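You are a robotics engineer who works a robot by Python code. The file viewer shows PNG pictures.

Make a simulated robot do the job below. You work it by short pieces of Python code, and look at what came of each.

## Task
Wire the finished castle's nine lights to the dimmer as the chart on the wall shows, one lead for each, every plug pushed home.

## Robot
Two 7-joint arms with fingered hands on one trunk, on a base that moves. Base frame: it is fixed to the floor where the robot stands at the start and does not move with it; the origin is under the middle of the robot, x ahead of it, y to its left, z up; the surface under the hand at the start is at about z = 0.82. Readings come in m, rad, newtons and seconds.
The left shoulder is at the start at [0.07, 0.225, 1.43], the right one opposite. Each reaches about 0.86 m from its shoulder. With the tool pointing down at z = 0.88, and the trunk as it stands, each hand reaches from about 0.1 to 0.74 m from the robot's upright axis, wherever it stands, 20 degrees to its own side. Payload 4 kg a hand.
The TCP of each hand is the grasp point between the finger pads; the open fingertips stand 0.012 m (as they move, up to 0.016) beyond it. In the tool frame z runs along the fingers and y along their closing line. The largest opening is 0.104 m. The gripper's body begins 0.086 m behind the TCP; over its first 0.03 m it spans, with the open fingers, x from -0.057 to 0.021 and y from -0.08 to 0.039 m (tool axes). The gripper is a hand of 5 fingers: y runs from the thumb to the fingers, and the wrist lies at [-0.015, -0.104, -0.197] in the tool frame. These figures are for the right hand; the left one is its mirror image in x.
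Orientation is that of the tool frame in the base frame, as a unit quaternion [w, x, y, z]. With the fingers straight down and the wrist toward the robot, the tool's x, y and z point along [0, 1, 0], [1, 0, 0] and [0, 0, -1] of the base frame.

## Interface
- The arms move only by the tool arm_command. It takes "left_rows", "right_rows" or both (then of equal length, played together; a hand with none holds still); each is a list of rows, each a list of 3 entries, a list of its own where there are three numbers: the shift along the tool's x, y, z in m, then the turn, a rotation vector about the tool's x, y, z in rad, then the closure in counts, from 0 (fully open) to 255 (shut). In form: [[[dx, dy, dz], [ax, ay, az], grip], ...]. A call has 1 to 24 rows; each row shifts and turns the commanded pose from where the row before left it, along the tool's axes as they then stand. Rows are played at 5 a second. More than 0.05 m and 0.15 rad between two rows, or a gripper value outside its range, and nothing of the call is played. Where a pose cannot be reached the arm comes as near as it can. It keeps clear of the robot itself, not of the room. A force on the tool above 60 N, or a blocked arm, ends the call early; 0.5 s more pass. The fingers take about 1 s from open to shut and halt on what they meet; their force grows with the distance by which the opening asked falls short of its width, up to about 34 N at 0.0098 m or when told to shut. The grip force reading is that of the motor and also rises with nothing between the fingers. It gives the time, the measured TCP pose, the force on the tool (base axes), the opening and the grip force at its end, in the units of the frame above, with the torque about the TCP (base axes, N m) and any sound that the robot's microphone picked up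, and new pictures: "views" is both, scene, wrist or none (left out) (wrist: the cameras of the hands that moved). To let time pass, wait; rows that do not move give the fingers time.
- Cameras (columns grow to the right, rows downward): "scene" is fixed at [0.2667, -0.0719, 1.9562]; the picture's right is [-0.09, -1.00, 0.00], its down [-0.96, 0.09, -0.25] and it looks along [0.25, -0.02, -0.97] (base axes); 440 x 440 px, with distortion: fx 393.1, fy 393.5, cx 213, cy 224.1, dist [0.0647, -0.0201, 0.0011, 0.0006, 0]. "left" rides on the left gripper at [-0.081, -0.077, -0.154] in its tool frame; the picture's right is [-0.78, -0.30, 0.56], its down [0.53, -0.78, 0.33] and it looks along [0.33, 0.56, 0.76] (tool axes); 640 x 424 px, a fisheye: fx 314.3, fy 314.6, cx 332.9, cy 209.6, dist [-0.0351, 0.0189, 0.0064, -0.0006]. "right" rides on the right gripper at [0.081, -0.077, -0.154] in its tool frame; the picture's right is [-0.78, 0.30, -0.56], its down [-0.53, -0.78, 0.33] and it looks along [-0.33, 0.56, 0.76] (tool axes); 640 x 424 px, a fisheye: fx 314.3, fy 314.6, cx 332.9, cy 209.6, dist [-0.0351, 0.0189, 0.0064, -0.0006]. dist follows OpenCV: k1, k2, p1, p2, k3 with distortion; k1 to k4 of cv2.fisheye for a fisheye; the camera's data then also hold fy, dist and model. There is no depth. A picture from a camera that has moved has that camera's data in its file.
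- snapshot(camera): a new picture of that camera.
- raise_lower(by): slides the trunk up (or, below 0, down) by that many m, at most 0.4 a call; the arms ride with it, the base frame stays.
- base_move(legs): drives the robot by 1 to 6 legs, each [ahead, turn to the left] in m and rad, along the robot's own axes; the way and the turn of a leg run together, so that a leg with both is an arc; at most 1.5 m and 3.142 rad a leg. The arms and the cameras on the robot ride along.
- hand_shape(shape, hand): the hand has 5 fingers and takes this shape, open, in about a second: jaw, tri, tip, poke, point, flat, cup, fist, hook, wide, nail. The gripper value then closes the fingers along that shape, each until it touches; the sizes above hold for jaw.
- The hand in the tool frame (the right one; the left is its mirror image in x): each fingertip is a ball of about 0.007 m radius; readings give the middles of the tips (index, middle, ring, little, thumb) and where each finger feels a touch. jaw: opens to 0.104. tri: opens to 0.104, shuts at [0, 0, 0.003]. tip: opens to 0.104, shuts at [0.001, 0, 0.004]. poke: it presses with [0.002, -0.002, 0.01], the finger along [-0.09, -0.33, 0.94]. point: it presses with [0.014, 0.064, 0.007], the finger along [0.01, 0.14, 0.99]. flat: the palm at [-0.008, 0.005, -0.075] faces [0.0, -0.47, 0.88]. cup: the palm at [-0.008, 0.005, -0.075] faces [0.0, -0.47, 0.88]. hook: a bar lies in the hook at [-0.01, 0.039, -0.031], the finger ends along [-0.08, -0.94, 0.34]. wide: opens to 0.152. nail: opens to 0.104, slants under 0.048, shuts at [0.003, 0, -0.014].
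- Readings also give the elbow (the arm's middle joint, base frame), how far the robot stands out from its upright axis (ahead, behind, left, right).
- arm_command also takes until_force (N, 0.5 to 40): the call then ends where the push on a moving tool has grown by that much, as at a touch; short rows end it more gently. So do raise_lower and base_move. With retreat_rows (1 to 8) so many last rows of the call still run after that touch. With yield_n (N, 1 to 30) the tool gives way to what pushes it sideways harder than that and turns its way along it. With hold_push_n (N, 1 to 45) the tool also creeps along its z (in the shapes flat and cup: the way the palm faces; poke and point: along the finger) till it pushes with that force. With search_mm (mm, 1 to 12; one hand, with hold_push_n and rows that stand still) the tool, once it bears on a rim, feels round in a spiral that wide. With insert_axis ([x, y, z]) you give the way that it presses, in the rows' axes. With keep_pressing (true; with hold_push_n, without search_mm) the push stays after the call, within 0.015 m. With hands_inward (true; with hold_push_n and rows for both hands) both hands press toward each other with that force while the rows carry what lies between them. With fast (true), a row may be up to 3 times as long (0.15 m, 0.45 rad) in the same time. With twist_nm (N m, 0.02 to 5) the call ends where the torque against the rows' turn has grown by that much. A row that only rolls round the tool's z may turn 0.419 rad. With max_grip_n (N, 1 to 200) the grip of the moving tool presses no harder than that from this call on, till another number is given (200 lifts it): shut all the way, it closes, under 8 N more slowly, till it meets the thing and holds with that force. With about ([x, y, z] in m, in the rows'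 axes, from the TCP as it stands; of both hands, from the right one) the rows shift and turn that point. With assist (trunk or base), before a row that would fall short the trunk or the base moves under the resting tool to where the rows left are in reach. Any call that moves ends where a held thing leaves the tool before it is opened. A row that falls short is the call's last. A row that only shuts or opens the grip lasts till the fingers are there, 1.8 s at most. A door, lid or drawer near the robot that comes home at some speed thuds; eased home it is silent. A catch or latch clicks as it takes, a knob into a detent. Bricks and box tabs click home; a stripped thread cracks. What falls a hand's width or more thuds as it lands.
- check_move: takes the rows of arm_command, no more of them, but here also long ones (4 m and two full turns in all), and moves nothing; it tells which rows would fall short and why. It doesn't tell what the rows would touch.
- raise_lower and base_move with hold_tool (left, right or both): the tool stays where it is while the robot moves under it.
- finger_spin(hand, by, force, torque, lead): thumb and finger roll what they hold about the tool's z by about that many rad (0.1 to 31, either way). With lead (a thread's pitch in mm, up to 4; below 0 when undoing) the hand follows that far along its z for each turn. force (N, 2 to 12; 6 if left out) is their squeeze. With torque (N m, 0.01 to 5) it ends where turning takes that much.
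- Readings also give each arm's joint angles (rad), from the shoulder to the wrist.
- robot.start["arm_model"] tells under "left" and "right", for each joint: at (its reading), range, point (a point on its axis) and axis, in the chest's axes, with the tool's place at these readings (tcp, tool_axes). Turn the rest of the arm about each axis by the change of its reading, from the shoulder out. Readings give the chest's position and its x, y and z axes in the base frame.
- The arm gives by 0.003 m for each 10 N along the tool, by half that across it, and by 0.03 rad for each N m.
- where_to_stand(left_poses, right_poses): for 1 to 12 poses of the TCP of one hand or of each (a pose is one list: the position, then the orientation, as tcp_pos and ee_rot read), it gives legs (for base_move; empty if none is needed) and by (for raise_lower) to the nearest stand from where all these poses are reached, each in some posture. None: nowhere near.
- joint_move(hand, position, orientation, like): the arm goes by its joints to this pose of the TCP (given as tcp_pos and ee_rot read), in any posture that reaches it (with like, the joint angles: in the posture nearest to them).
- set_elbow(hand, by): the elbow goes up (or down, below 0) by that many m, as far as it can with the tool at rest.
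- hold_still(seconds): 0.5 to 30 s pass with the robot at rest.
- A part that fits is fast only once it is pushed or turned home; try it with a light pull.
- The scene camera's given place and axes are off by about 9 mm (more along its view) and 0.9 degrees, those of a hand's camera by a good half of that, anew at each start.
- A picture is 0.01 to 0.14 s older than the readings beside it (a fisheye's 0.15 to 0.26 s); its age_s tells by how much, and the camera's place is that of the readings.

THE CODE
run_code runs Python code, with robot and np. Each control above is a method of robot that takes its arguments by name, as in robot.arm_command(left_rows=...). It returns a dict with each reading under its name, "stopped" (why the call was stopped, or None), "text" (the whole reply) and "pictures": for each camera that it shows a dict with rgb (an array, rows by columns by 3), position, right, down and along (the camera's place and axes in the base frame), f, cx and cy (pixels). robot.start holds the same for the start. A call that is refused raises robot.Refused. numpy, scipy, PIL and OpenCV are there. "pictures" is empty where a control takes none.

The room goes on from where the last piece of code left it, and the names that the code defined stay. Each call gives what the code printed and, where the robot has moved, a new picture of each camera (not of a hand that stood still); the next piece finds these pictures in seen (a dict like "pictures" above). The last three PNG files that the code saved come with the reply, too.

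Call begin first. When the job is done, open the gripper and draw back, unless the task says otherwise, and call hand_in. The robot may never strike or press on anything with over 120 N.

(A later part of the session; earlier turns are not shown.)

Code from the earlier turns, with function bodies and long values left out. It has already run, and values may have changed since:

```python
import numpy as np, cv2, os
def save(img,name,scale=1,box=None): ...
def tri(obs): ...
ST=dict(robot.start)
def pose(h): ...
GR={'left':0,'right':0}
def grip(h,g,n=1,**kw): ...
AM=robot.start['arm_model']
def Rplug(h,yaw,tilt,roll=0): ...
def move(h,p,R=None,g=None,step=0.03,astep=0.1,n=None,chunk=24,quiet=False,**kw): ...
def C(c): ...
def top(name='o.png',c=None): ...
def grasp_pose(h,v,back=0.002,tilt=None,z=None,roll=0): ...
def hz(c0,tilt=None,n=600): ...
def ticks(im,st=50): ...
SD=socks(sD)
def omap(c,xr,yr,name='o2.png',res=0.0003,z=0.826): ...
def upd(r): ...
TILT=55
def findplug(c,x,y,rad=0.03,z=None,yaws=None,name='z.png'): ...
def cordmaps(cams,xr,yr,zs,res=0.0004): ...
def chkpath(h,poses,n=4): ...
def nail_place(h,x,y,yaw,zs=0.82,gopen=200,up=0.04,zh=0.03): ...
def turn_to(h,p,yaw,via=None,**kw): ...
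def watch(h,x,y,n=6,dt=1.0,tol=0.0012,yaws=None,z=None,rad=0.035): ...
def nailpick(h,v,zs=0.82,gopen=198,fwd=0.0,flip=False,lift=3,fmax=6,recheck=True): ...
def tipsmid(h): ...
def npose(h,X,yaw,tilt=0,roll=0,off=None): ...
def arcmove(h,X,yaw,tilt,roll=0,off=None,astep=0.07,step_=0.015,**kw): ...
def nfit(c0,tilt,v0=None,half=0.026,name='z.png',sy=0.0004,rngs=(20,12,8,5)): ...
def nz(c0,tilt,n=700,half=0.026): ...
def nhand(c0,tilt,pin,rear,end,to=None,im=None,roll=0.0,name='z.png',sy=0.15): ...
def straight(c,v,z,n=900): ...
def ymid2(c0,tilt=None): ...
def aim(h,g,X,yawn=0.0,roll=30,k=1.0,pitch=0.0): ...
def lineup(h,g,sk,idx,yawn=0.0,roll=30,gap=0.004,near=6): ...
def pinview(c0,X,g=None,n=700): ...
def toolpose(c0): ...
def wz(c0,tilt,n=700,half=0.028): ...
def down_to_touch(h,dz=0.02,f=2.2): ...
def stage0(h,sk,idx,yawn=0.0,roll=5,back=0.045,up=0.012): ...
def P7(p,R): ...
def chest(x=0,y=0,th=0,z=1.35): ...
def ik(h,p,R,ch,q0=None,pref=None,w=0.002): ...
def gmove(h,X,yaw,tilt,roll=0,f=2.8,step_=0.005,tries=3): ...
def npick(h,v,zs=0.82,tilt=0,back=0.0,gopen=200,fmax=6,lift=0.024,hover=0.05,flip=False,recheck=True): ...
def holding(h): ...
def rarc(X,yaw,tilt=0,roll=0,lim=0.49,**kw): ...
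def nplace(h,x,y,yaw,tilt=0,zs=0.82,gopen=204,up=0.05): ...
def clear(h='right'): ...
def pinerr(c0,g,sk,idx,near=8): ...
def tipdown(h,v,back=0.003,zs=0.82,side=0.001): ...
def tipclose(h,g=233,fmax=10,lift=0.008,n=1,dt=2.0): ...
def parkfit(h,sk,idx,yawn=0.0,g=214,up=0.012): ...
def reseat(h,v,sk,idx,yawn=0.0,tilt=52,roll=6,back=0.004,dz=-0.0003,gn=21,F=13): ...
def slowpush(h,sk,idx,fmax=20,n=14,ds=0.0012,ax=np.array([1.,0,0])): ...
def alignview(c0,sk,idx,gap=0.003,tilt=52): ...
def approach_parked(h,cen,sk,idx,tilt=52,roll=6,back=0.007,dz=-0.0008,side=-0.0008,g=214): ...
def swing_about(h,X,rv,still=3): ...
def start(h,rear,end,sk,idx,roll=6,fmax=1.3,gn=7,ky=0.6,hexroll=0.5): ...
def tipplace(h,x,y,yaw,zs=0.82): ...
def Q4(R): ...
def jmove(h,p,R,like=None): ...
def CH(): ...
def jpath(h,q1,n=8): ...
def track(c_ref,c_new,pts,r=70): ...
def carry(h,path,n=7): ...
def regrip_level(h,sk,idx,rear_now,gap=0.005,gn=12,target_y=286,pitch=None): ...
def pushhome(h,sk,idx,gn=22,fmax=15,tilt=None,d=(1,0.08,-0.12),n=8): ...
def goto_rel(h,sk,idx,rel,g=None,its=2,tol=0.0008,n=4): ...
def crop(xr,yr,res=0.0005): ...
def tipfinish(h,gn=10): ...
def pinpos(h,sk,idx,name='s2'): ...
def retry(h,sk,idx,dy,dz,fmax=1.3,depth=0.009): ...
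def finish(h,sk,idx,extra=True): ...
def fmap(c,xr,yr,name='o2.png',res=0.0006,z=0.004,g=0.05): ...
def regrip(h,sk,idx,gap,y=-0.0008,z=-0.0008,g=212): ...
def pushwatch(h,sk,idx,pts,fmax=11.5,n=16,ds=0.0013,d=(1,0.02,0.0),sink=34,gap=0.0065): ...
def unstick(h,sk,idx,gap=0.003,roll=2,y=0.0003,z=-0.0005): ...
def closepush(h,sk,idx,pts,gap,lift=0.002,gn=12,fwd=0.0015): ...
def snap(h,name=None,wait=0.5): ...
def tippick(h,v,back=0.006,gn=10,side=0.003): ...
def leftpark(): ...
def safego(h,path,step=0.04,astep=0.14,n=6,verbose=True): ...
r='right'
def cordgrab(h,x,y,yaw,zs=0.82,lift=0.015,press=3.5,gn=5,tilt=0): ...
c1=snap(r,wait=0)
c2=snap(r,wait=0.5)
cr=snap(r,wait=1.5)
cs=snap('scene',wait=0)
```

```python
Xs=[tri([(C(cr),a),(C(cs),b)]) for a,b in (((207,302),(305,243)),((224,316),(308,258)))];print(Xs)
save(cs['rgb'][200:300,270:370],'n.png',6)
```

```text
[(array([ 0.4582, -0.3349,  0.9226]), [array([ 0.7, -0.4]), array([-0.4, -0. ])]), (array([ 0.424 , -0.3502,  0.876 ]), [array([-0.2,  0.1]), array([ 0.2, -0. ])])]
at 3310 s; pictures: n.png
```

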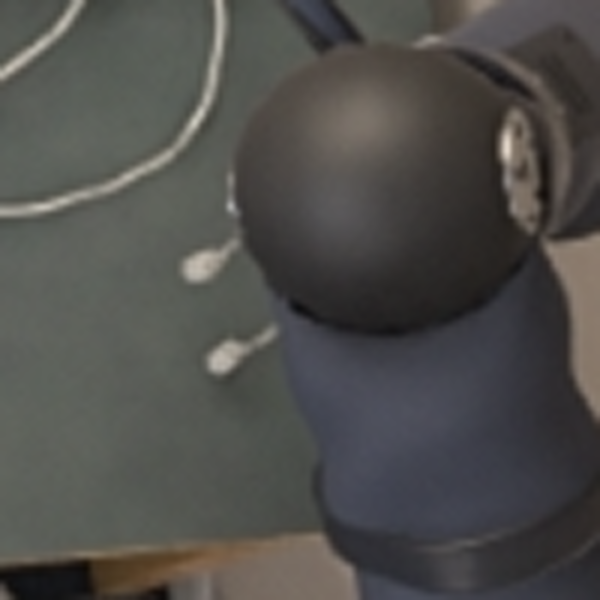

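```python
rarc([0.495,-0.385,1.165],-160);upd(robot.hold_still(seconds=1.5))
for X in ([0.445,-0.35,1.125],[0.41,-0.29,1.06],[0.405,-0.21,0.95],[0.405,-0.14,0.86]):
    arcmove(r,X,-160,0,step_=0.01);clear(r)
    if ST['stopped'] or ST['short'] or ST['right_elbow'][1]<-0.41: break
top()
```

```text
right t=3314.7 p [ 0.4927 -0.3863  1.1529] F [-0.6 -0.7 -0.2] w 0.0 gf 5.7 elb [ 0.1582 -0.3601  1.2407] out [0.672, 0.298, 0.466, 0.308] stop None
   right elbow [0.1179, -0.3519, 1.1936] wrist [ 0.393 -0.26   1.309] cam [ 0.492 -0.252  1.265] tcp [ 0.442 -0.352  1.112]
   right elbow [0.0886, -0.3204, 1.1591] wrist [ 0.358 -0.196  1.241] cam [ 0.457 -0.189  1.198] tcp [ 0.407 -0.29   1.044]
   right elbow [0.1004, -0.2978, 1.167] wrist [ 0.355 -0.118  1.131] cam [ 0.454 -0.111  1.089] tcp [ 0.405 -0.211  0.935]
!! right hand out of reach, approached as far as the arm can: row 10 (row 10: the arm would meet the robot's body; short by 0.01 m and 0.0 rad)
   right elbow [0.1526, -0.2671, 1.1932] wrist [ 0.351 -0.067  1.066] cam [ 0.45  -0.059  1.023] tcp [ 0.401 -0.158  0.869]
at 3328 s; pictures: scene, right, o.png
```

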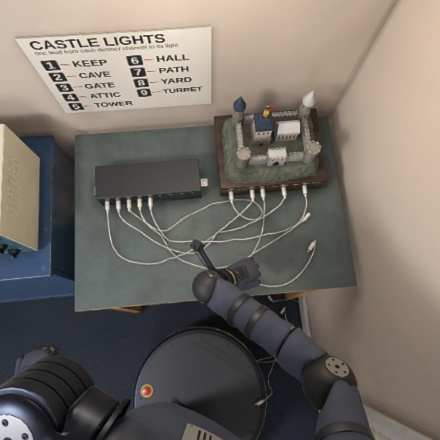

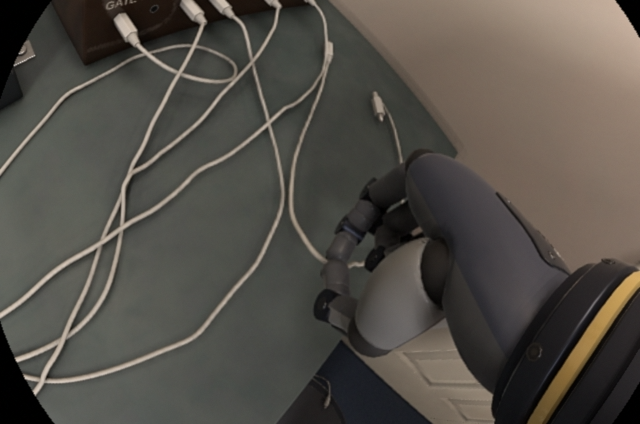

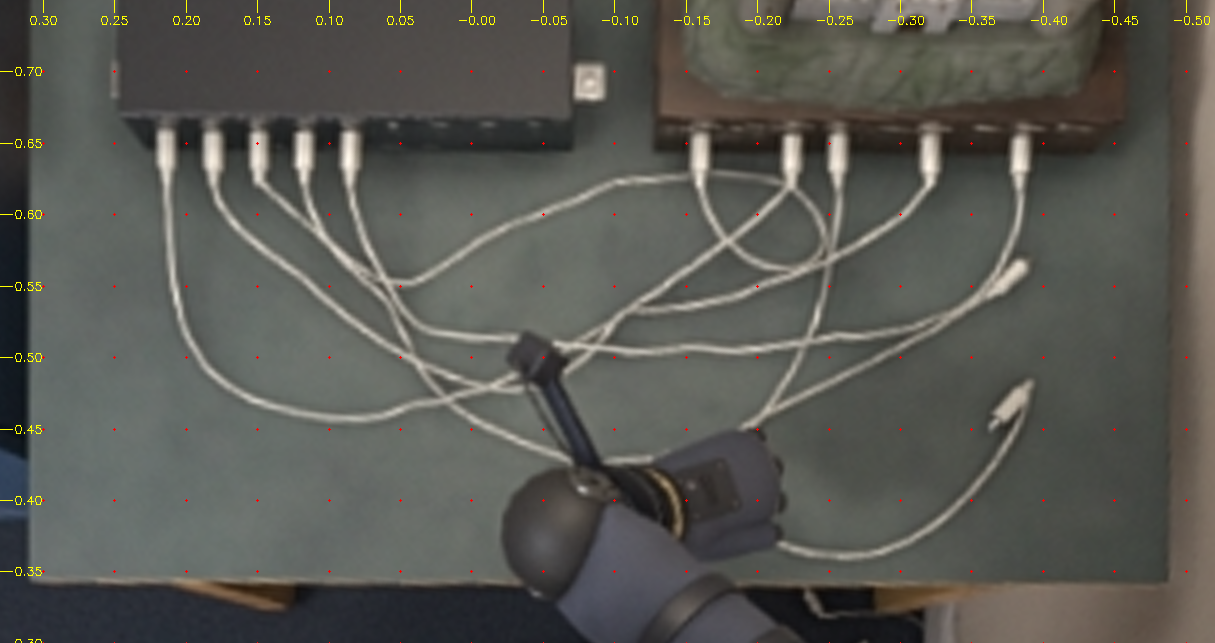

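```python
arcmove(r,[0.44,-0.135,0.87],-140,0,step_=0.008);clear(r)
gmove(r,[0.445,-0.125,0.833],-140,0,step_=0.005);
grip(r,200,2);upd(robot.hold_still(seconds=0.6))
move(r,pose(r)[0]+[0,0,0.07],step=0.012,quiet=True);cr=snap(r,'R1')
rarc([0.36,-0.27,0.97],-120);rarc([0.2,-0.32,0.95],-105);clear(r)
top()
```

```text
!! right hand out of reach, approached as far as the arm can: row 1 (row 1: the arm would meet the robot's body; short by 0.006 m and 0.052 rad)
   right elbow [0.1501, -0.267, 1.1952] wrist [ 0.353 -0.068  1.065] cam [ 0.453 -0.06   1.022] tcp [ 0.403 -0.159  0.867]
!! right hand out of reach, approached as far as the arm can: row 1 (row 1: the arm would meet the robot's body; short by 0.005 m and 0.017 rad)
  lowered elbow [0.068, -0.39, 1.1852]
  lowered elbow [0.0081, -0.4103, 1.1728]
elbow near wall
right t=3343.7 p [ 0.3609 -0.2732  0.9557] F [ 1.  -0.5 -0.3] w 0.0225 gf 0.1 elb [ 0.0081 -0.4103  1.1728] out [0.514, 0.298, 0.466, 0.396] stop None
  lowered elbow [-0.0696, -0.394, 1.1504]
  lowered elbow [-0.156, -0.3371, 1.1365]
right t=3350.1 p [ 0.1993 -0.323   0.9345] F [-0.2  0.3  0.5] w 0.0225 gf 0.1 elb [-0.2087 -0.3675  1.1694] out [0.408, 0.298, 0.465, 0.499] stop None
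   right elbow [-0.2087, -0.3675, 1.1694] wrist [ 0.094 -0.31   1.131] cam [ 0.145 -0.224  1.088] tcp [ 0.199 -0.323  0.934]
at 3351 s; pictures: scene, right, o.png
```

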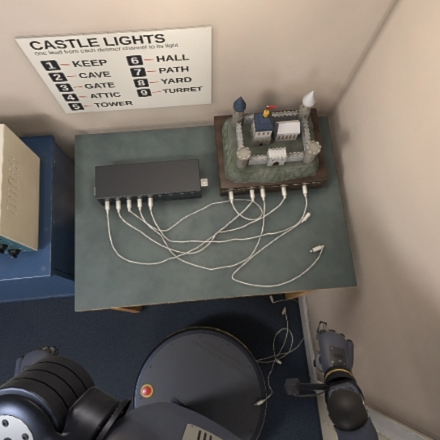

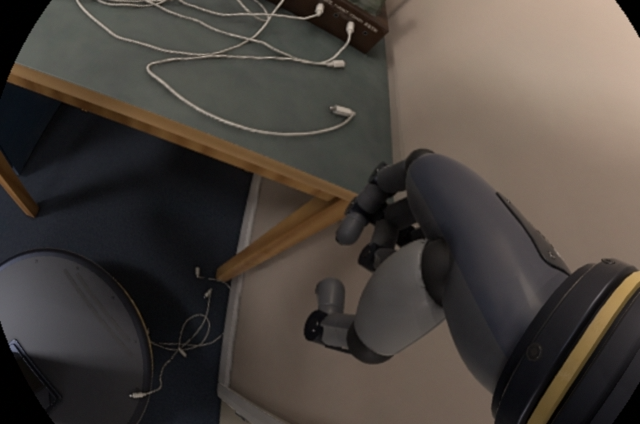

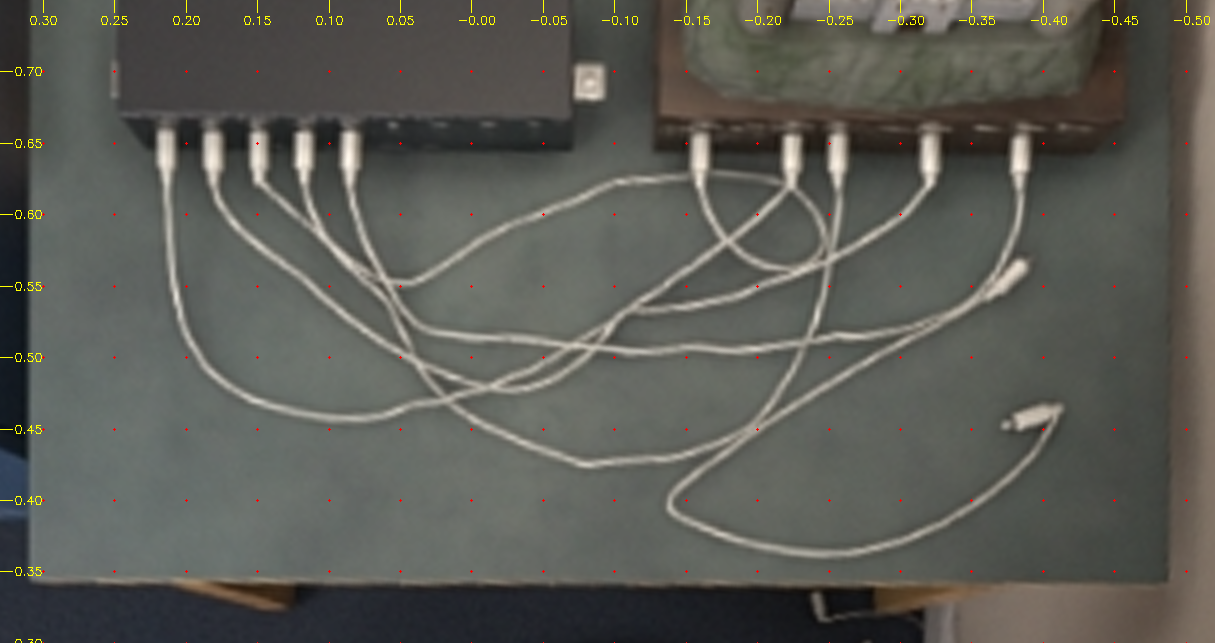

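```python
h='left'
def leftback():
    h='left'
    ok=safego(h,[([0.235,0.30,0.88],Rplug(h,90,0,0)),([0.27,0.24,0.90],Rplug(h,90,0,0)),([0.34,0.14,0.92],Rplug(h,80,0,0)),([0.42,0.0,0.94],Rplug(h,60,0,0))],verbose=False);clear(h);return ok
if leftback():
    upd(robot.hand_shape(shape='nail',hand=h));GR[h]=200
    upd(robot.raise_lower(by=-0.1,hold_tool='left'))
    ok=safego(h,[([0.44,-0.2,0.92],Rplug(h,80,0,0)),([0.455,-0.36,0.885],Rplug(h,100,0,0))])
    c,d,still=watch(h,0.458,-0.393,n=3);omap(c,(0.38,0.6),(-0.47,-0.3),res=0.0003)
```

```text
[0.235 0.3   0.88 ] left hand would fall short: row 5, 6 (row 5: the arm would meet the robot's body; short by 0.008 m and 0.0 rad; another posture of the arm reaches the last pose; with assist the robot looks for a place from which the rows are in reach)
left fingertips at the l
   left elbow [-0.0838, 0.2646, 1.2888] wrist [0.111 0.356 1.065] cam [0.137 0.259 1.022] tcp [0.215 0.34  0.868]
at 3354 s; pictures: scene
```

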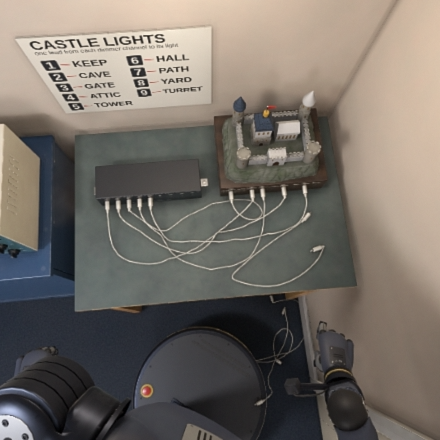

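```python
upd(robot.set_elbow(hand=h,by=0.06));clear(h);print(ST[h+'_joint angles'])
if leftback():
    upd(robot.hand_shape(shape='nail',hand=h));GR[h]=200
    upd(robot.raise_lower(by=-0.1,hold_tool='left'))
    ok=safego(h,[([0.44,-0.2,0.92],Rplug(h,80,0,0)),([0.455,-0.36,0.885],Rplug(h,100,0,0))])
    c,d,still=watch(h,0.458,-0.393,n=3);omap(c,(0.38,0.6),(-0.47,-0.3),res=0.0003)
```

```text
!! left hand out of reach, approached as far as the arm can: row 1
   left elbow [-0.0838, 0.2646, 1.2888] wrist [0.111 0.356 1.065] cam [0.137 0.259 1.022] tcp [0.216 0.34  0.868]
[-1.157, -0.211, 0.628, 1.789, 1.569, -0.302, -1.152]
[0.235 0.3   0.88 ] left hand would fall short: row 5, 6 (row 5: the arm would meet the robot's body; short by 0.008 m and 0.0 rad; another posture of the arm reaches the last pose; with assist the robot looks for a place from which the rows are in reach)
left fingertips at the l
   left elbow [-0.0838, 0.2646, 1.2888] wrist [0.111 0.356 1.065] cam [0.137 0.259 1.022] tcp [0.216 0.34  0.868]
at 3357 s; pictures: scene
```

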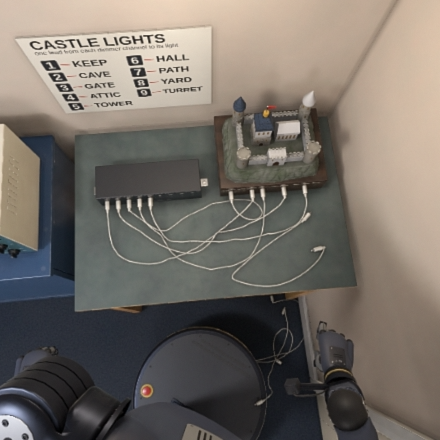

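```python
P=np.array([0.225,0.31,0.88]);R=Rplug(h,90,0,0)
q,e,pts=ik(h,P,R,CH(),q0=[-0.6,0.7,-0.3,1.7,0.3,-0.6,-0.3],pref=lambda pts:(pts[3]-[0.12,0.44,1.27])*0.5)
print(q.round(2),e,pts[3].round(3));print(jpath(h,q).round(3))
```

```text
[-1.11 -0.32  0.67  1.9   1.25 -0.37 -0.91] 1.4314843379993336e-05 [-0.095  0.229  1.28 ]
[[ 0.215  0.339  0.868  0.136  0.259  1.022 -0.086  0.265  1.289]
 [ 0.216  0.335  0.869  0.138  0.255  1.023 -0.087  0.261  1.287]
 [ 0.218  0.331  0.871  0.139  0.251  1.025 -0.088  0.256  1.286]
 [ 0.219  0.327  0.872  0.14   0.247  1.026 -0.09   0.252  1.285]
 [ 0.22   0.323  0.874  0.142  0.243  1.028 -0.091  0.247  1.284]
 [ 0.222  0.319  0.875  0.143  0.24   1.029 -0.092  0.243  1.283]
 [ 0.223  0.316  0.877  0.145  0.236  1.031 -0.093  0.238  1.282]
 [ 0.224  0.313  0.878  0.146  0.232  1.032 -0.094  0.234  1.281]
 [ 0.225  0.31   0.88   0.148  0.229  1.034 -0.095  0.229  1.28 ]]
at 3357 s; pictures: none, as the robot has not moved
```

```python
def iks(h,P,R,elb,ch=None,n=14,seed=0):
    rs=np.random.RandomState(seed);rg=np.array(AM[h]['range']);out=[]
    for i in range(n):
        q0=np.array([0,0.8,0,1.8,0,-0.8,0])+rs.randn(7)*[0.6,0.5,0.8,0.3,1.0,0.8,1.0]
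        q,e,pts=ik(h,np.array(P,float),R,ch or CH(),q0=q0,pref=lambda pts:(pts[3]-elb)*3,w=0.0003)
        if e<0.002 and not any(np.abs(q-o[1]).max()<0.15 for o in out): out.append((np.linalg.norm(pts[3]-elb),q,pts[3]))
    out.sort(key=lambda o:o[0]+0.01*np.abs(o[1]-ST[h+'_joint angles']).sum());return out
o=iks(h,P,R,np.array([0.12,0.44,1.27]))
for a in o[:4]: print(round(a[0],3),a[1].round(2),a[2].round(3))
print(jpath(h,o[0][1]).round(3))
```

```text
0.115 [ 1.99  2.14  2.53  1.9   2.06  1.06 -0.6 ] [0.207 0.462 1.342]
0.121 [-1.11  1.03 -0.67  1.9  -1.07 -1.09  2.55] [0.217 0.46  1.34 ]
0.3 [-1.11 -0.32  0.67  1.9   1.25 -0.37 -0.91] [-0.094  0.23   1.28 ]
0.443 [ 0.32 -0.27  2.53  1.9   0.65 -1.67 -1.86] [0.21  0.032 1.124]
[[ 0.215  0.339  0.868  0.136  0.259  1.022 -0.086  0.265  1.289]
 [ 0.522  0.387  1.004  0.377  0.29   1.08   0.032  0.304  1.188]
 [ 0.681  0.444  1.293  0.537  0.321  1.272  0.183  0.315  1.151]
 [ 0.6    0.541  1.585  0.525  0.386  1.505  0.321  0.319  1.188]
 [ 0.335  0.652  1.698  0.35   0.472  1.639  0.405  0.336  1.277]
 [ 0.054  0.705  1.562  0.121  0.528  1.586  0.416  0.374  1.374]
 [-0.073  0.644  1.267 -0.022  0.501  1.381  0.364  0.423  1.43 ]
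 [ 0.009  0.487  0.995 -0.003  0.384  1.155  0.281  0.461  1.418]
 [ 0.225  0.31   0.88   0.148  0.229  1.034  0.207  0.462  1.342]]
at 3357 s; pictures: none, as the robot has not moved
```

```python
def leftback():
    h='left'
    ok=safego(h,[([0.22,0.34,0.845],Rplug(h,90,0,0)),([0.24,0.30,0.85],Rplug(h,90,0,0)),([0.275,0.25,0.875],Rplug(h,92,0,0)),([0.34,0.15,0.90],Rplug(h,80,0,0)),([0.42,0.02,0.94],Rplug(h,60,0,0))],verbose=False);clear(h);return ok
if leftback():
    upd(robot.hand_shape(shape='nail',hand=h));GR[h]=200
    upd(robot.raise_lower(by=-0.1,hold_tool='left'))
    ok=safego(h,[([0.44,-0.2,0.92],Rplug(h,80,0,0)),([0.455,-0.36,0.885],Rplug(h,100,0,0))])
    c,d,still=watch(h,0.458,-0.393,n=3);omap(c,(0.38,0.6),(-0.47,-0.3),res=0.0003)
```

```text
left elbow [0.1284, 0.3162, 1.1567] wrist [0.337 0.085 1.136] cam [ 0.313 -0.012  1.093] tcp [0.42  0.021 0.939]
   left elbow [0.2727, 0.1171, 1.0147] wrist [ 0.338 -0.169  1.119] cam [ 0.347 -0.268  1.075] tcp [ 0.438 -0.201  0.922]
   left elbow [0.3094, -0.0557, 1.0988] wrist [ 0.351 -0.363  1.082] cam [ 0.394 -0.453  1.039] tcp [ 0.456 -0.361  0.884]
  t 3377 match 0.82 0.4490 -0.4030 78
  t 3379 match 0.84 0.4490 -0.4035 78
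at 3380 s; pictures: scene, right, left, o2.png
```

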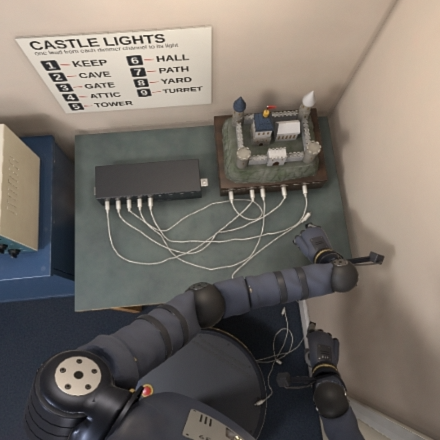

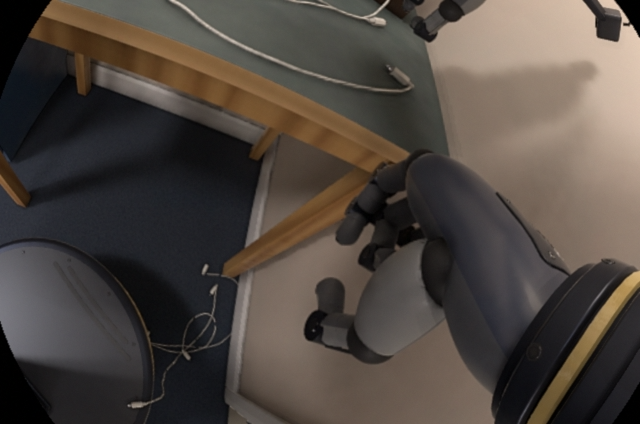

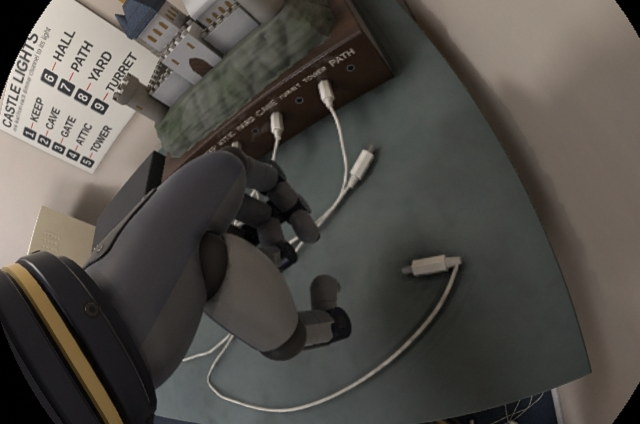

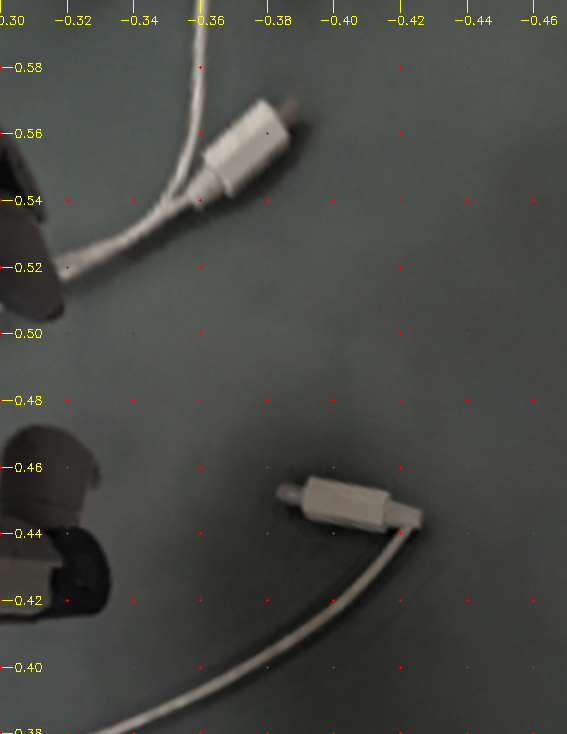

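```python
v=np.array([d[1],d[2],0.8265,np.radians(d[3]),0,0])
ok=npick(h,v,hover=0.05);print(ok)
if ok:
    arcmove(h,[0.46,-0.28,0.88],60,0,astep=0.1,step_=0.02);arcmove(h,[0.46,-0.05,0.88],25,0,astep=0.1,step_=0.02)
    arcmove(h,[0.43,0.13,0.86],0,0,astep=0.1,step_=0.02);clear(h);print(holding(h));top()
```

```text
recheck [ 0.7119  0.46   -0.398  69.    ]
  p [ 0.4619 -0.3975  0.8121] F [-0.22, 0.39, 2.53] T [-0.04, -0.01, 0.03] w 0.0224 gf 0.0 
  touch [[-0.0062, 0.0146, -0.0063], None, None, None, None]
  tips [ 0.4786 -0.4051  0.826 ] [ 0.4424 -0.3926  0.8268] out [0.668, 0.27, 0.308, 0.497]
  p [ 0.462  -0.3974  0.8115] F [0.37, 0.23, 2.12] T [-0.03, 0.0, 0.0] w 0.008 gf 5.7 
  p [ 0.4595 -0.3962  0.8362] F [0.09, 0.2, -0.03] T [0.0, -0.01, 0.0] w 0.0068 gf 5.5 
  w 0.0068 gf 5.5 idx [-0.0034, 0.0086, -0.0139] th [-0.0017, -0.013, -0.0155] touch [[-0.0029, 0.0054, -0.0134], None, None, None, [-0.0025, -0.0067, -0.0147]] F [0.09, 0.2, -0.03]
True
   left elbow [0.4121, 0.3862, 1.314] wrist [0.449 0.232 1.043] cam [0.353 0.205 0.999] tcp [0.434 0.128 0.845]
True
at 3406 s; pictures: scene, left, n.png, o.png
```

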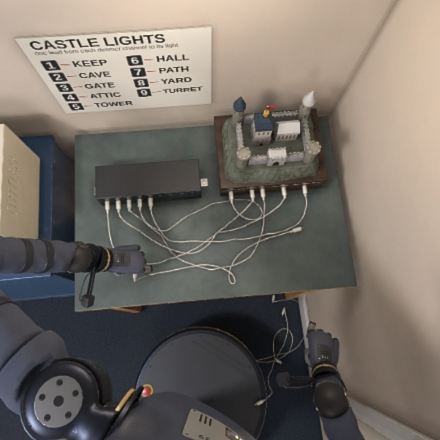

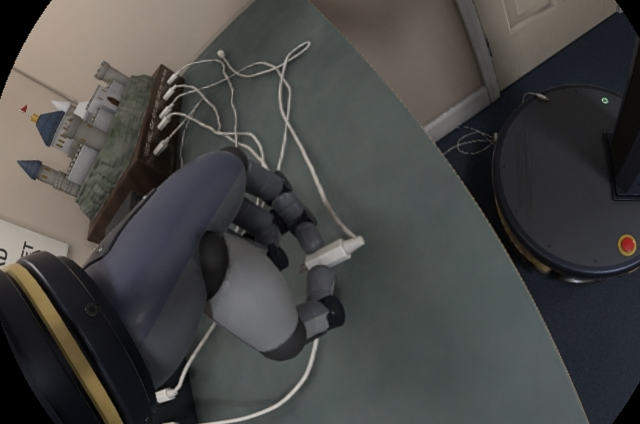

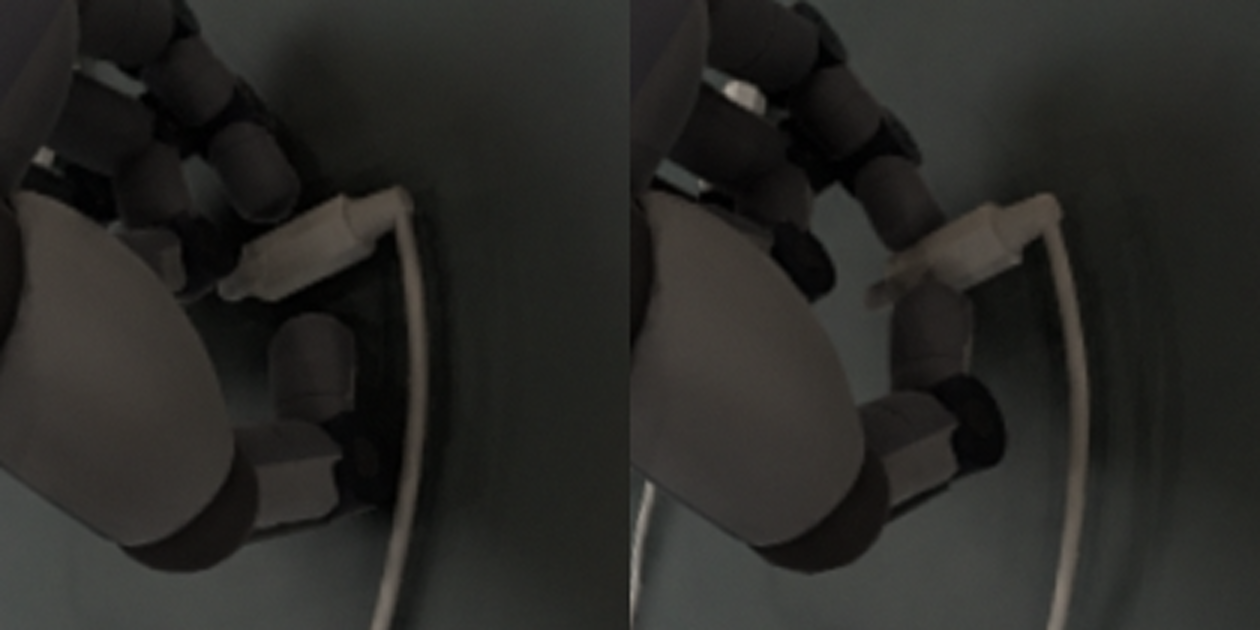

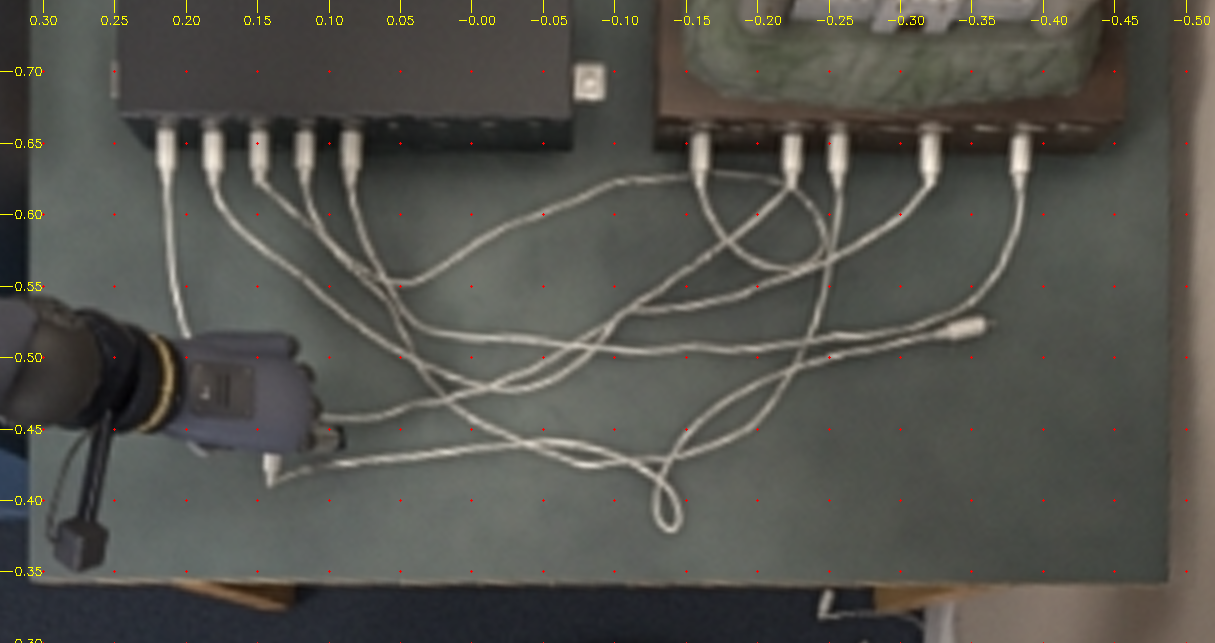

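```python
nplace(h,0.425,0.105,-8)
upd(robot.hand_shape(shape='tip',hand=h));GR[h]=206
move(h,[0.40,0.115,0.90],Rplug(h,-10,35,10),g=206,step=0.025,astep=0.13,quiet=True);clear(h);print(ST[h+'_joint angles'])
c,d,still=watch(h,0.425,0.105,n=4);omap(c,(0.35,0.5),(0.03,0.18),res=0.0003)
v=np.array([d[1],d[2],0.8265,np.radians(d[3]),0,0])
print(chkpath(h,[grasp_pose(h,v,0.006,None,z=0.87),grasp_pose(h,v,0.006,None,z=0.828),(SD[5]+[-0.058,0,0.014],Rplug(h,0,TILT,4))],n=6)[:300])
```

```text
p [0.4287 0.1033 0.8144] F [0.34, 0.15, 1.41] T [-0.01, -0.04, 0.0] w 0.0064 gf 5.7 
  touch [[-0.003, 0.0046, -0.0136], None, None, None, [-0.003, -0.007, -0.0144]]
   left elbow [0.1953, 0.4549, 1.2258] wrist [0.313 0.202 1.085] cam [0.258 0.201 0.991] tcp [0.399 0.112 0.9  ]
[-1.105, 0.906, 0.145, 2.351, -2.88, 0.464, 2.525]
  t 3425 match 0.83 0.4280 0.1010 0
  t 3427 match 0.83 0.4280 0.1010 0
every row is in reach
left fingertips at the last pose, as now bent (base frame): [[0.586, 0.033, 0.871], [0.55, 0.052, 0.91], [0.552, 0.053, 0.928], [0.553, 0.053, 0.941], [0.586, 0.068, 0.875]]
at 3428 s; pictures: scene, left, o2.png
```

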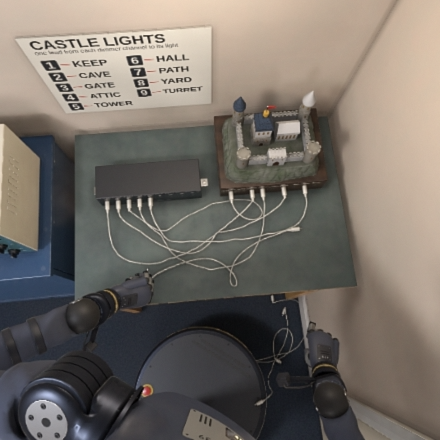

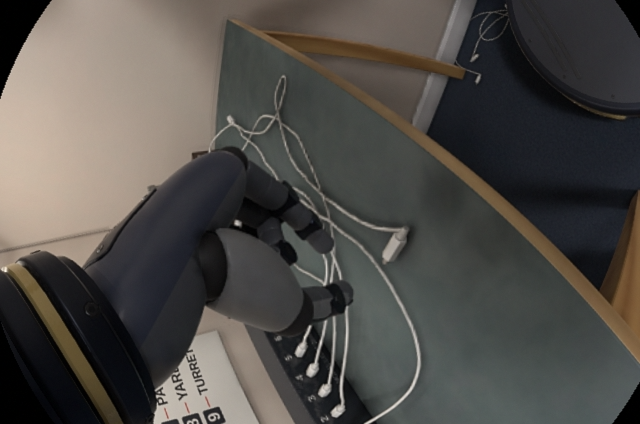

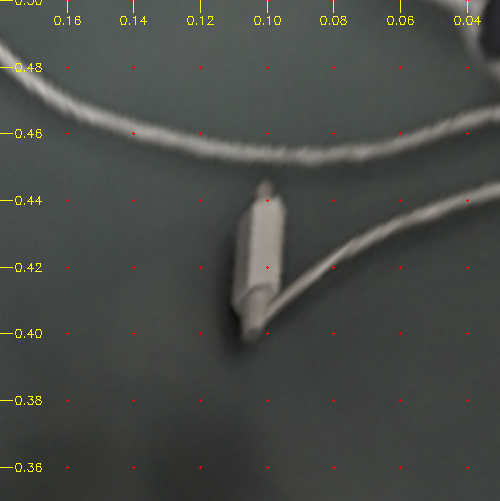

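```python
P=np.array([0.46,0.05,0.93]);R=Rplug(h,5,40,0)
o=iks(h,P,R,np.array([0.15,0.36,1.10]))
for a in o[:4]: print(round(a[0],3),a[1].round(2),a[2].round(3))
good=[a for a in o if a[1][5]<0 and abs(a[1][4])<1.6 and abs(a[1][2])<1.6]
print(jpath(h,good[0][1]).round(3))
for nm,(p,R2) in (('pick',grasp_pose(h,v,0.006,None,z=0.828)),):
    q,e,pts=ik(h,p,R2,CH(),q0=good[0][1]);print(nm,q.round(2),e,pts[3].round(3))
```

```text
0.026 [-0.74  0.5   0.12  2.35  0.31 -0.67 -0.78] [0.132 0.377 1.106]
0.251 [ 2.73  1.82  2.53  2.35  2.65  0.77 -2.52] [0.351 0.415 1.241]
[[0.4   0.113 0.9   0.258 0.201 0.992 0.197 0.455 1.225]
 [0.39  0.065 0.922 0.26  0.184 0.994 0.186 0.45  1.211]
 [0.403 0.029 0.958 0.27  0.16  0.994 0.175 0.444 1.196]
 [0.433 0.014 0.994 0.286 0.135 0.996 0.166 0.436 1.181]
 [0.469 0.023 1.016 0.305 0.117 0.998 0.157 0.427 1.166]
 [0.497 0.045 1.014 0.319 0.109 0.997 0.149 0.417 1.151]
 [0.507 0.065 0.991 0.322 0.108 0.993 0.143 0.405 1.135]
 [0.493 0.069 0.958 0.311 0.11  0.992 0.137 0.392 1.12 ]
 [0.46  0.05  0.93  0.293 0.113 0.996 0.132 0.377 1.106]]
pick [-0.9   0.38  0.04  1.96  0.11  0.05 -0.99] 2.8724254951303955e-07 [0.07  0.374 1.127]
at 3428 s; pictures: none, as the robot has not moved
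```

```python
jmove(h,P,R,like=good[0][1])
upd(robot.raise_lower(by=-0.05,hold_tool='left'))
move(h,[0.44,0.08,0.90],Rplug(h,5,0,0),step=0.025,astep=0.12,quiet=True)
upd(robot.hand_shape(shape='nail',hand=h));GR[h]=206
ok=npick(h,v,hover=0.04,back=-0.004,gopen=206);print(ok,ST[h+'_joint angles'])
if ok:
    arcmove(h,[0.50,0.02,0.88],0,0,astep=0.1,step_=0.02);arcmove(h,[0.562,-0.045,0.86],-12,0,astep=0.1,step_=0.015)
    clear(h);top()
```

```text
left t=3435.6 p [0.4598 0.0515 0.9298] F [-0.2  0.2  0.5] w 0.0201 gf 0.0 elb [0.1355 0.381  1.1095] out [0.409, 0.27, 0.463, 0.497] stop None
[-0.738, 0.518, 0.105, 2.354, 0.286, -0.677, -0.74]
  recheck [ 0.8625  0.4225  0.104  -3.    ]
  p [0.43   0.102  0.8138] F [-0.4, -0.45, 1.75] T [0.01, -0.02, -0.03] w 0.0199 gf 0.1 
  touch [[-0.0062, 0.0123, -0.0063], None, None, None, None]
  tips [0.4269 0.085  0.8265] [0.4287 0.12   0.8293] out [0.409, 0.27, 0.556, 0.497]
  p [0.4286 0.1021 0.8132] F [0.17, -0.73, 2.55] T [-0.03, 0.02, 0.03] w 0.0074 gf 6.3 
  p [0.4281 0.1034 0.8349] F [-0.04, 0.39, -0.02] T [0.02, 0.04, -0.01] w 0.0064 gf 6.0 
  w 0.0064 gf 6.0 idx [-0.0039, 0.0092, -0.0136] th [-0.0021, -0.0121, -0.0149] touch [[-0.0018, 0.0041, -0.0103], None, None, None, [-0.0014, -0.0074, -0.0124]] F [-0.04, 0.39, -0.02]
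True [-0.698, 0.904, 0.218, 2.049, 1.382, -0.923, -0.995]
   left elbow [0.3832, 0.2754, 1.0499] wrist [0.599 0.053 1.042] cam [0.5   0.046 0.998] tcp [ 0.564 -0.046  0.845]
at 3458 s; pictures: scene, right, left, n.png, o.png
```

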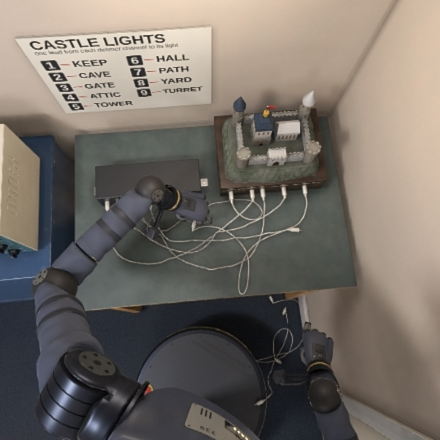

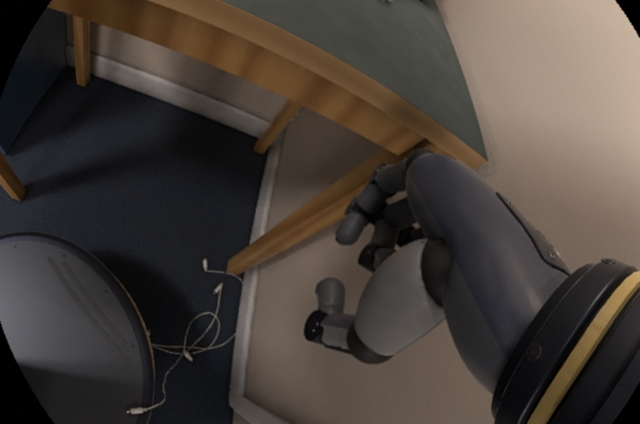

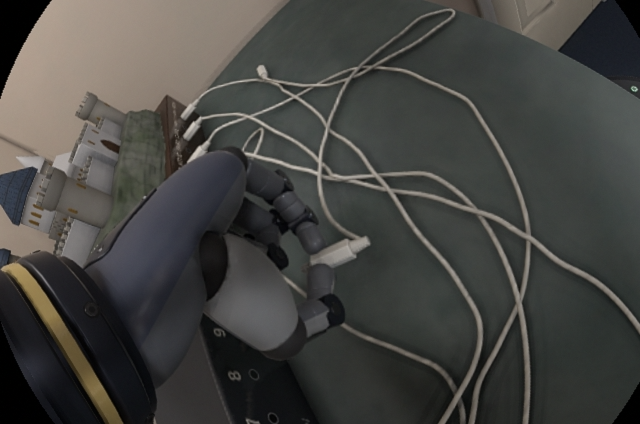

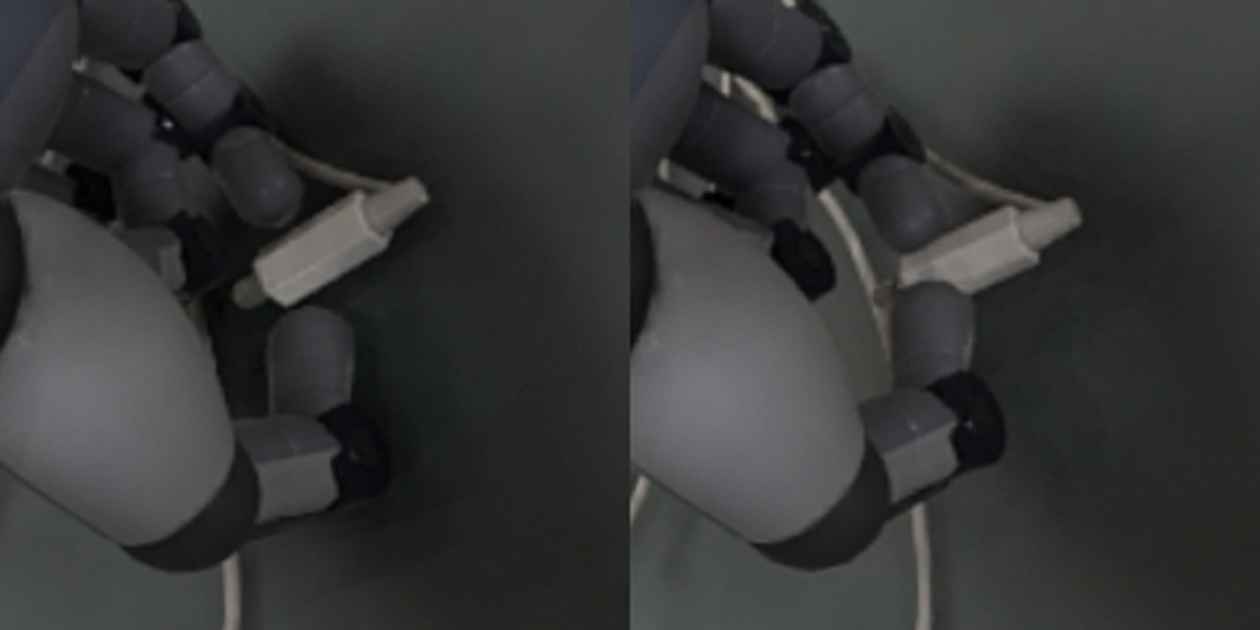

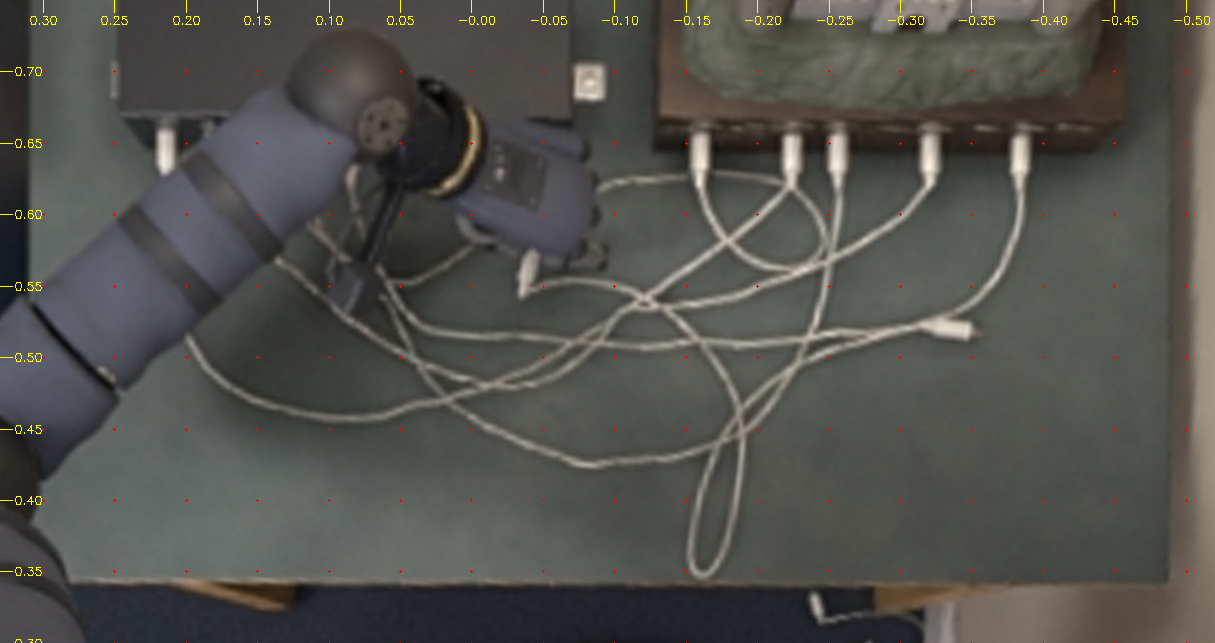

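```python
nplace(h,0.562,-0.035,20)
upd(robot.hand_shape(shape='tip',hand=h));GR[h]=206
move(h,[0.52,-0.04,0.90],Rplug(h,10,35,10),g=206,step=0.025,astep=0.13,quiet=True);clear(h);print(ST[h+'_joint angles'])
c,d,still=watch(h,0.556,-0.037,n=4);omap(c,(0.48,0.62),(-0.11,0.04),res=0.0003)
v=np.array([d[1],d[2],0.8265,np.radians(d[3]),0,0])
```

```text
p [ 0.5673 -0.0348  0.8145] F [0.13, 0.09, 1.7] T [-0.01, -0.01, 0.0] w 0.0066 gf 6.0 
  touch [[-0.0023, 0.0042, -0.01], None, None, None, [-0.003, -0.0068, -0.0129]]
   left elbow [0.3271, 0.3135, 1.0353] wrist [0.408 0.014 1.084] cam [ 0.357 -0.006  0.99 ] tcp [ 0.52  -0.04   0.899]
[0.01, 0.749, -0.442, 2.213, 0.202, -1.241, -0.267]
  t 3477 match 0.93 0.5625 -0.0355 18
  t 3479 match 0.93 0.5630 -0.0355 18
at 3480 s; pictures: scene, left, o2.png
```

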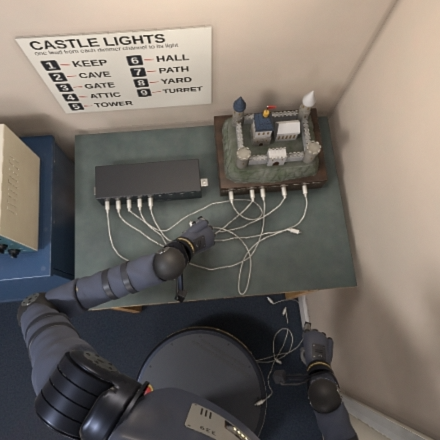

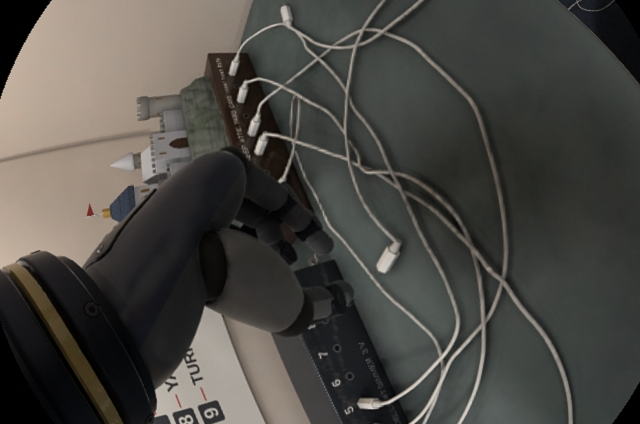

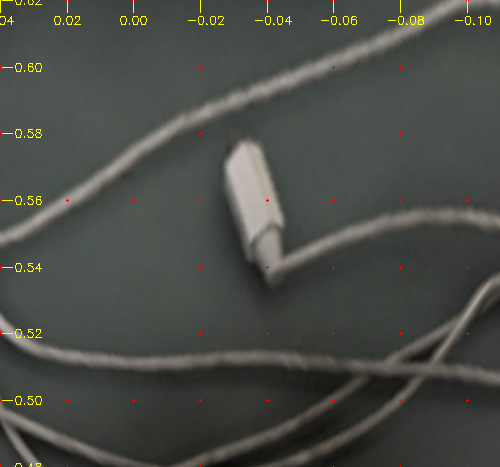

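```python
def pickstage(h,v,sk,idx,roll=4,mid=None):
    if not tippick(h,v,side=0.002): print('pick failed');return False
    p=pose(h)[0];hd=np.degrees(v[3])
    path=[(p+[-0.003,0,0.035],Rplug(h,hd*0.8,53,3))]+(mid or [])+[(sk[idx]+[-0.058,0,0.014],Rplug(h,0,TILT,roll))]
    ok=carry(h,path);clear(h)
    grip(h,255,3);c=snap(h,'held',wait=0.5);save(ticks(hz(c)[0]),'z.png');return ok
pickstage(h,v,SD,5)
```

```text
plug [ 0.5587 -0.0355  0.8265] [16.7  0.  28.6] n [31] med 1.0
  p [ 0.5506 -0.0363  0.8294] F [0.18, 0.06, 0.69] T [0.02, 0.01, -0.03] w 0.0218 gf 0.0 
  p [ 0.5506 -0.0368  0.8292] F [0.03, -0.55, 1.6] T [-0.02, -0.01, -0.01] w 0.0162 gf 0.0 
  tips [ 0.5565 -0.0497  0.826 ] [ 0.5481 -0.023   0.828 ] [[-0.0039, 0.0157, 0.0113], None, None, None, None]
  p [ 0.5512 -0.0356  0.8297] F [-0.48, 0.16, 3.17] T [0.06, -0.02, 0.03] w 0.0197 gf 0.1 
  tips [ 0.5588 -0.0507  0.8277] [ 0.5486 -0.0172  0.8282] [[-0.0034, 0.0188, 0.0126], None, None, None, [-0.0028, -0.0215, 0.0122]]
  p [ 0.5513 -0.0364  0.8289] F [-0.05, -0.36, 3.76] T [-0.03, -0.02, -0.02] w 0.0096 gf 10.0 
  p [ 0.5508 -0.0351  0.838 ] F [0.08, 0.14, -0.04] T [0.02, 0.0, -0.03] w 0.0091 gf 4.7 
  w 0.0091 gf 4.7 idx [-0.0015, 0.0108, 0.0037] th [-0.0006, -0.0117, 0.004] touch [[-0.0017, 0.006, 0.0046], None, None, None, [-0.0004, -0.0062, 0.0041]] F [0.08, 0.14, -0.04]
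  w 0.009 gf 4.6 idx [-0.0015, 0.0108, 0.0037] th [-0.0006, -0.0117, 0.004] touch [[-0.0016, 0.0058, 0.0052], None, None, None, [-0.0021, -0.0059, 0.0037]] F [-0.06, -0.39, 0.04]
[-0.435, 1.04, -0.234, 2.053, -0.255, -0.463, -0.014]
   left elbow [0.3042, 0.4034, 1.1187] wrist [0.43  0.144 1.008] cam [0.41  0.124 0.903] tcp [0.583 0.049 0.877]
at 3505 s; pictures: scene, left, f.png, n.png, z.png
```

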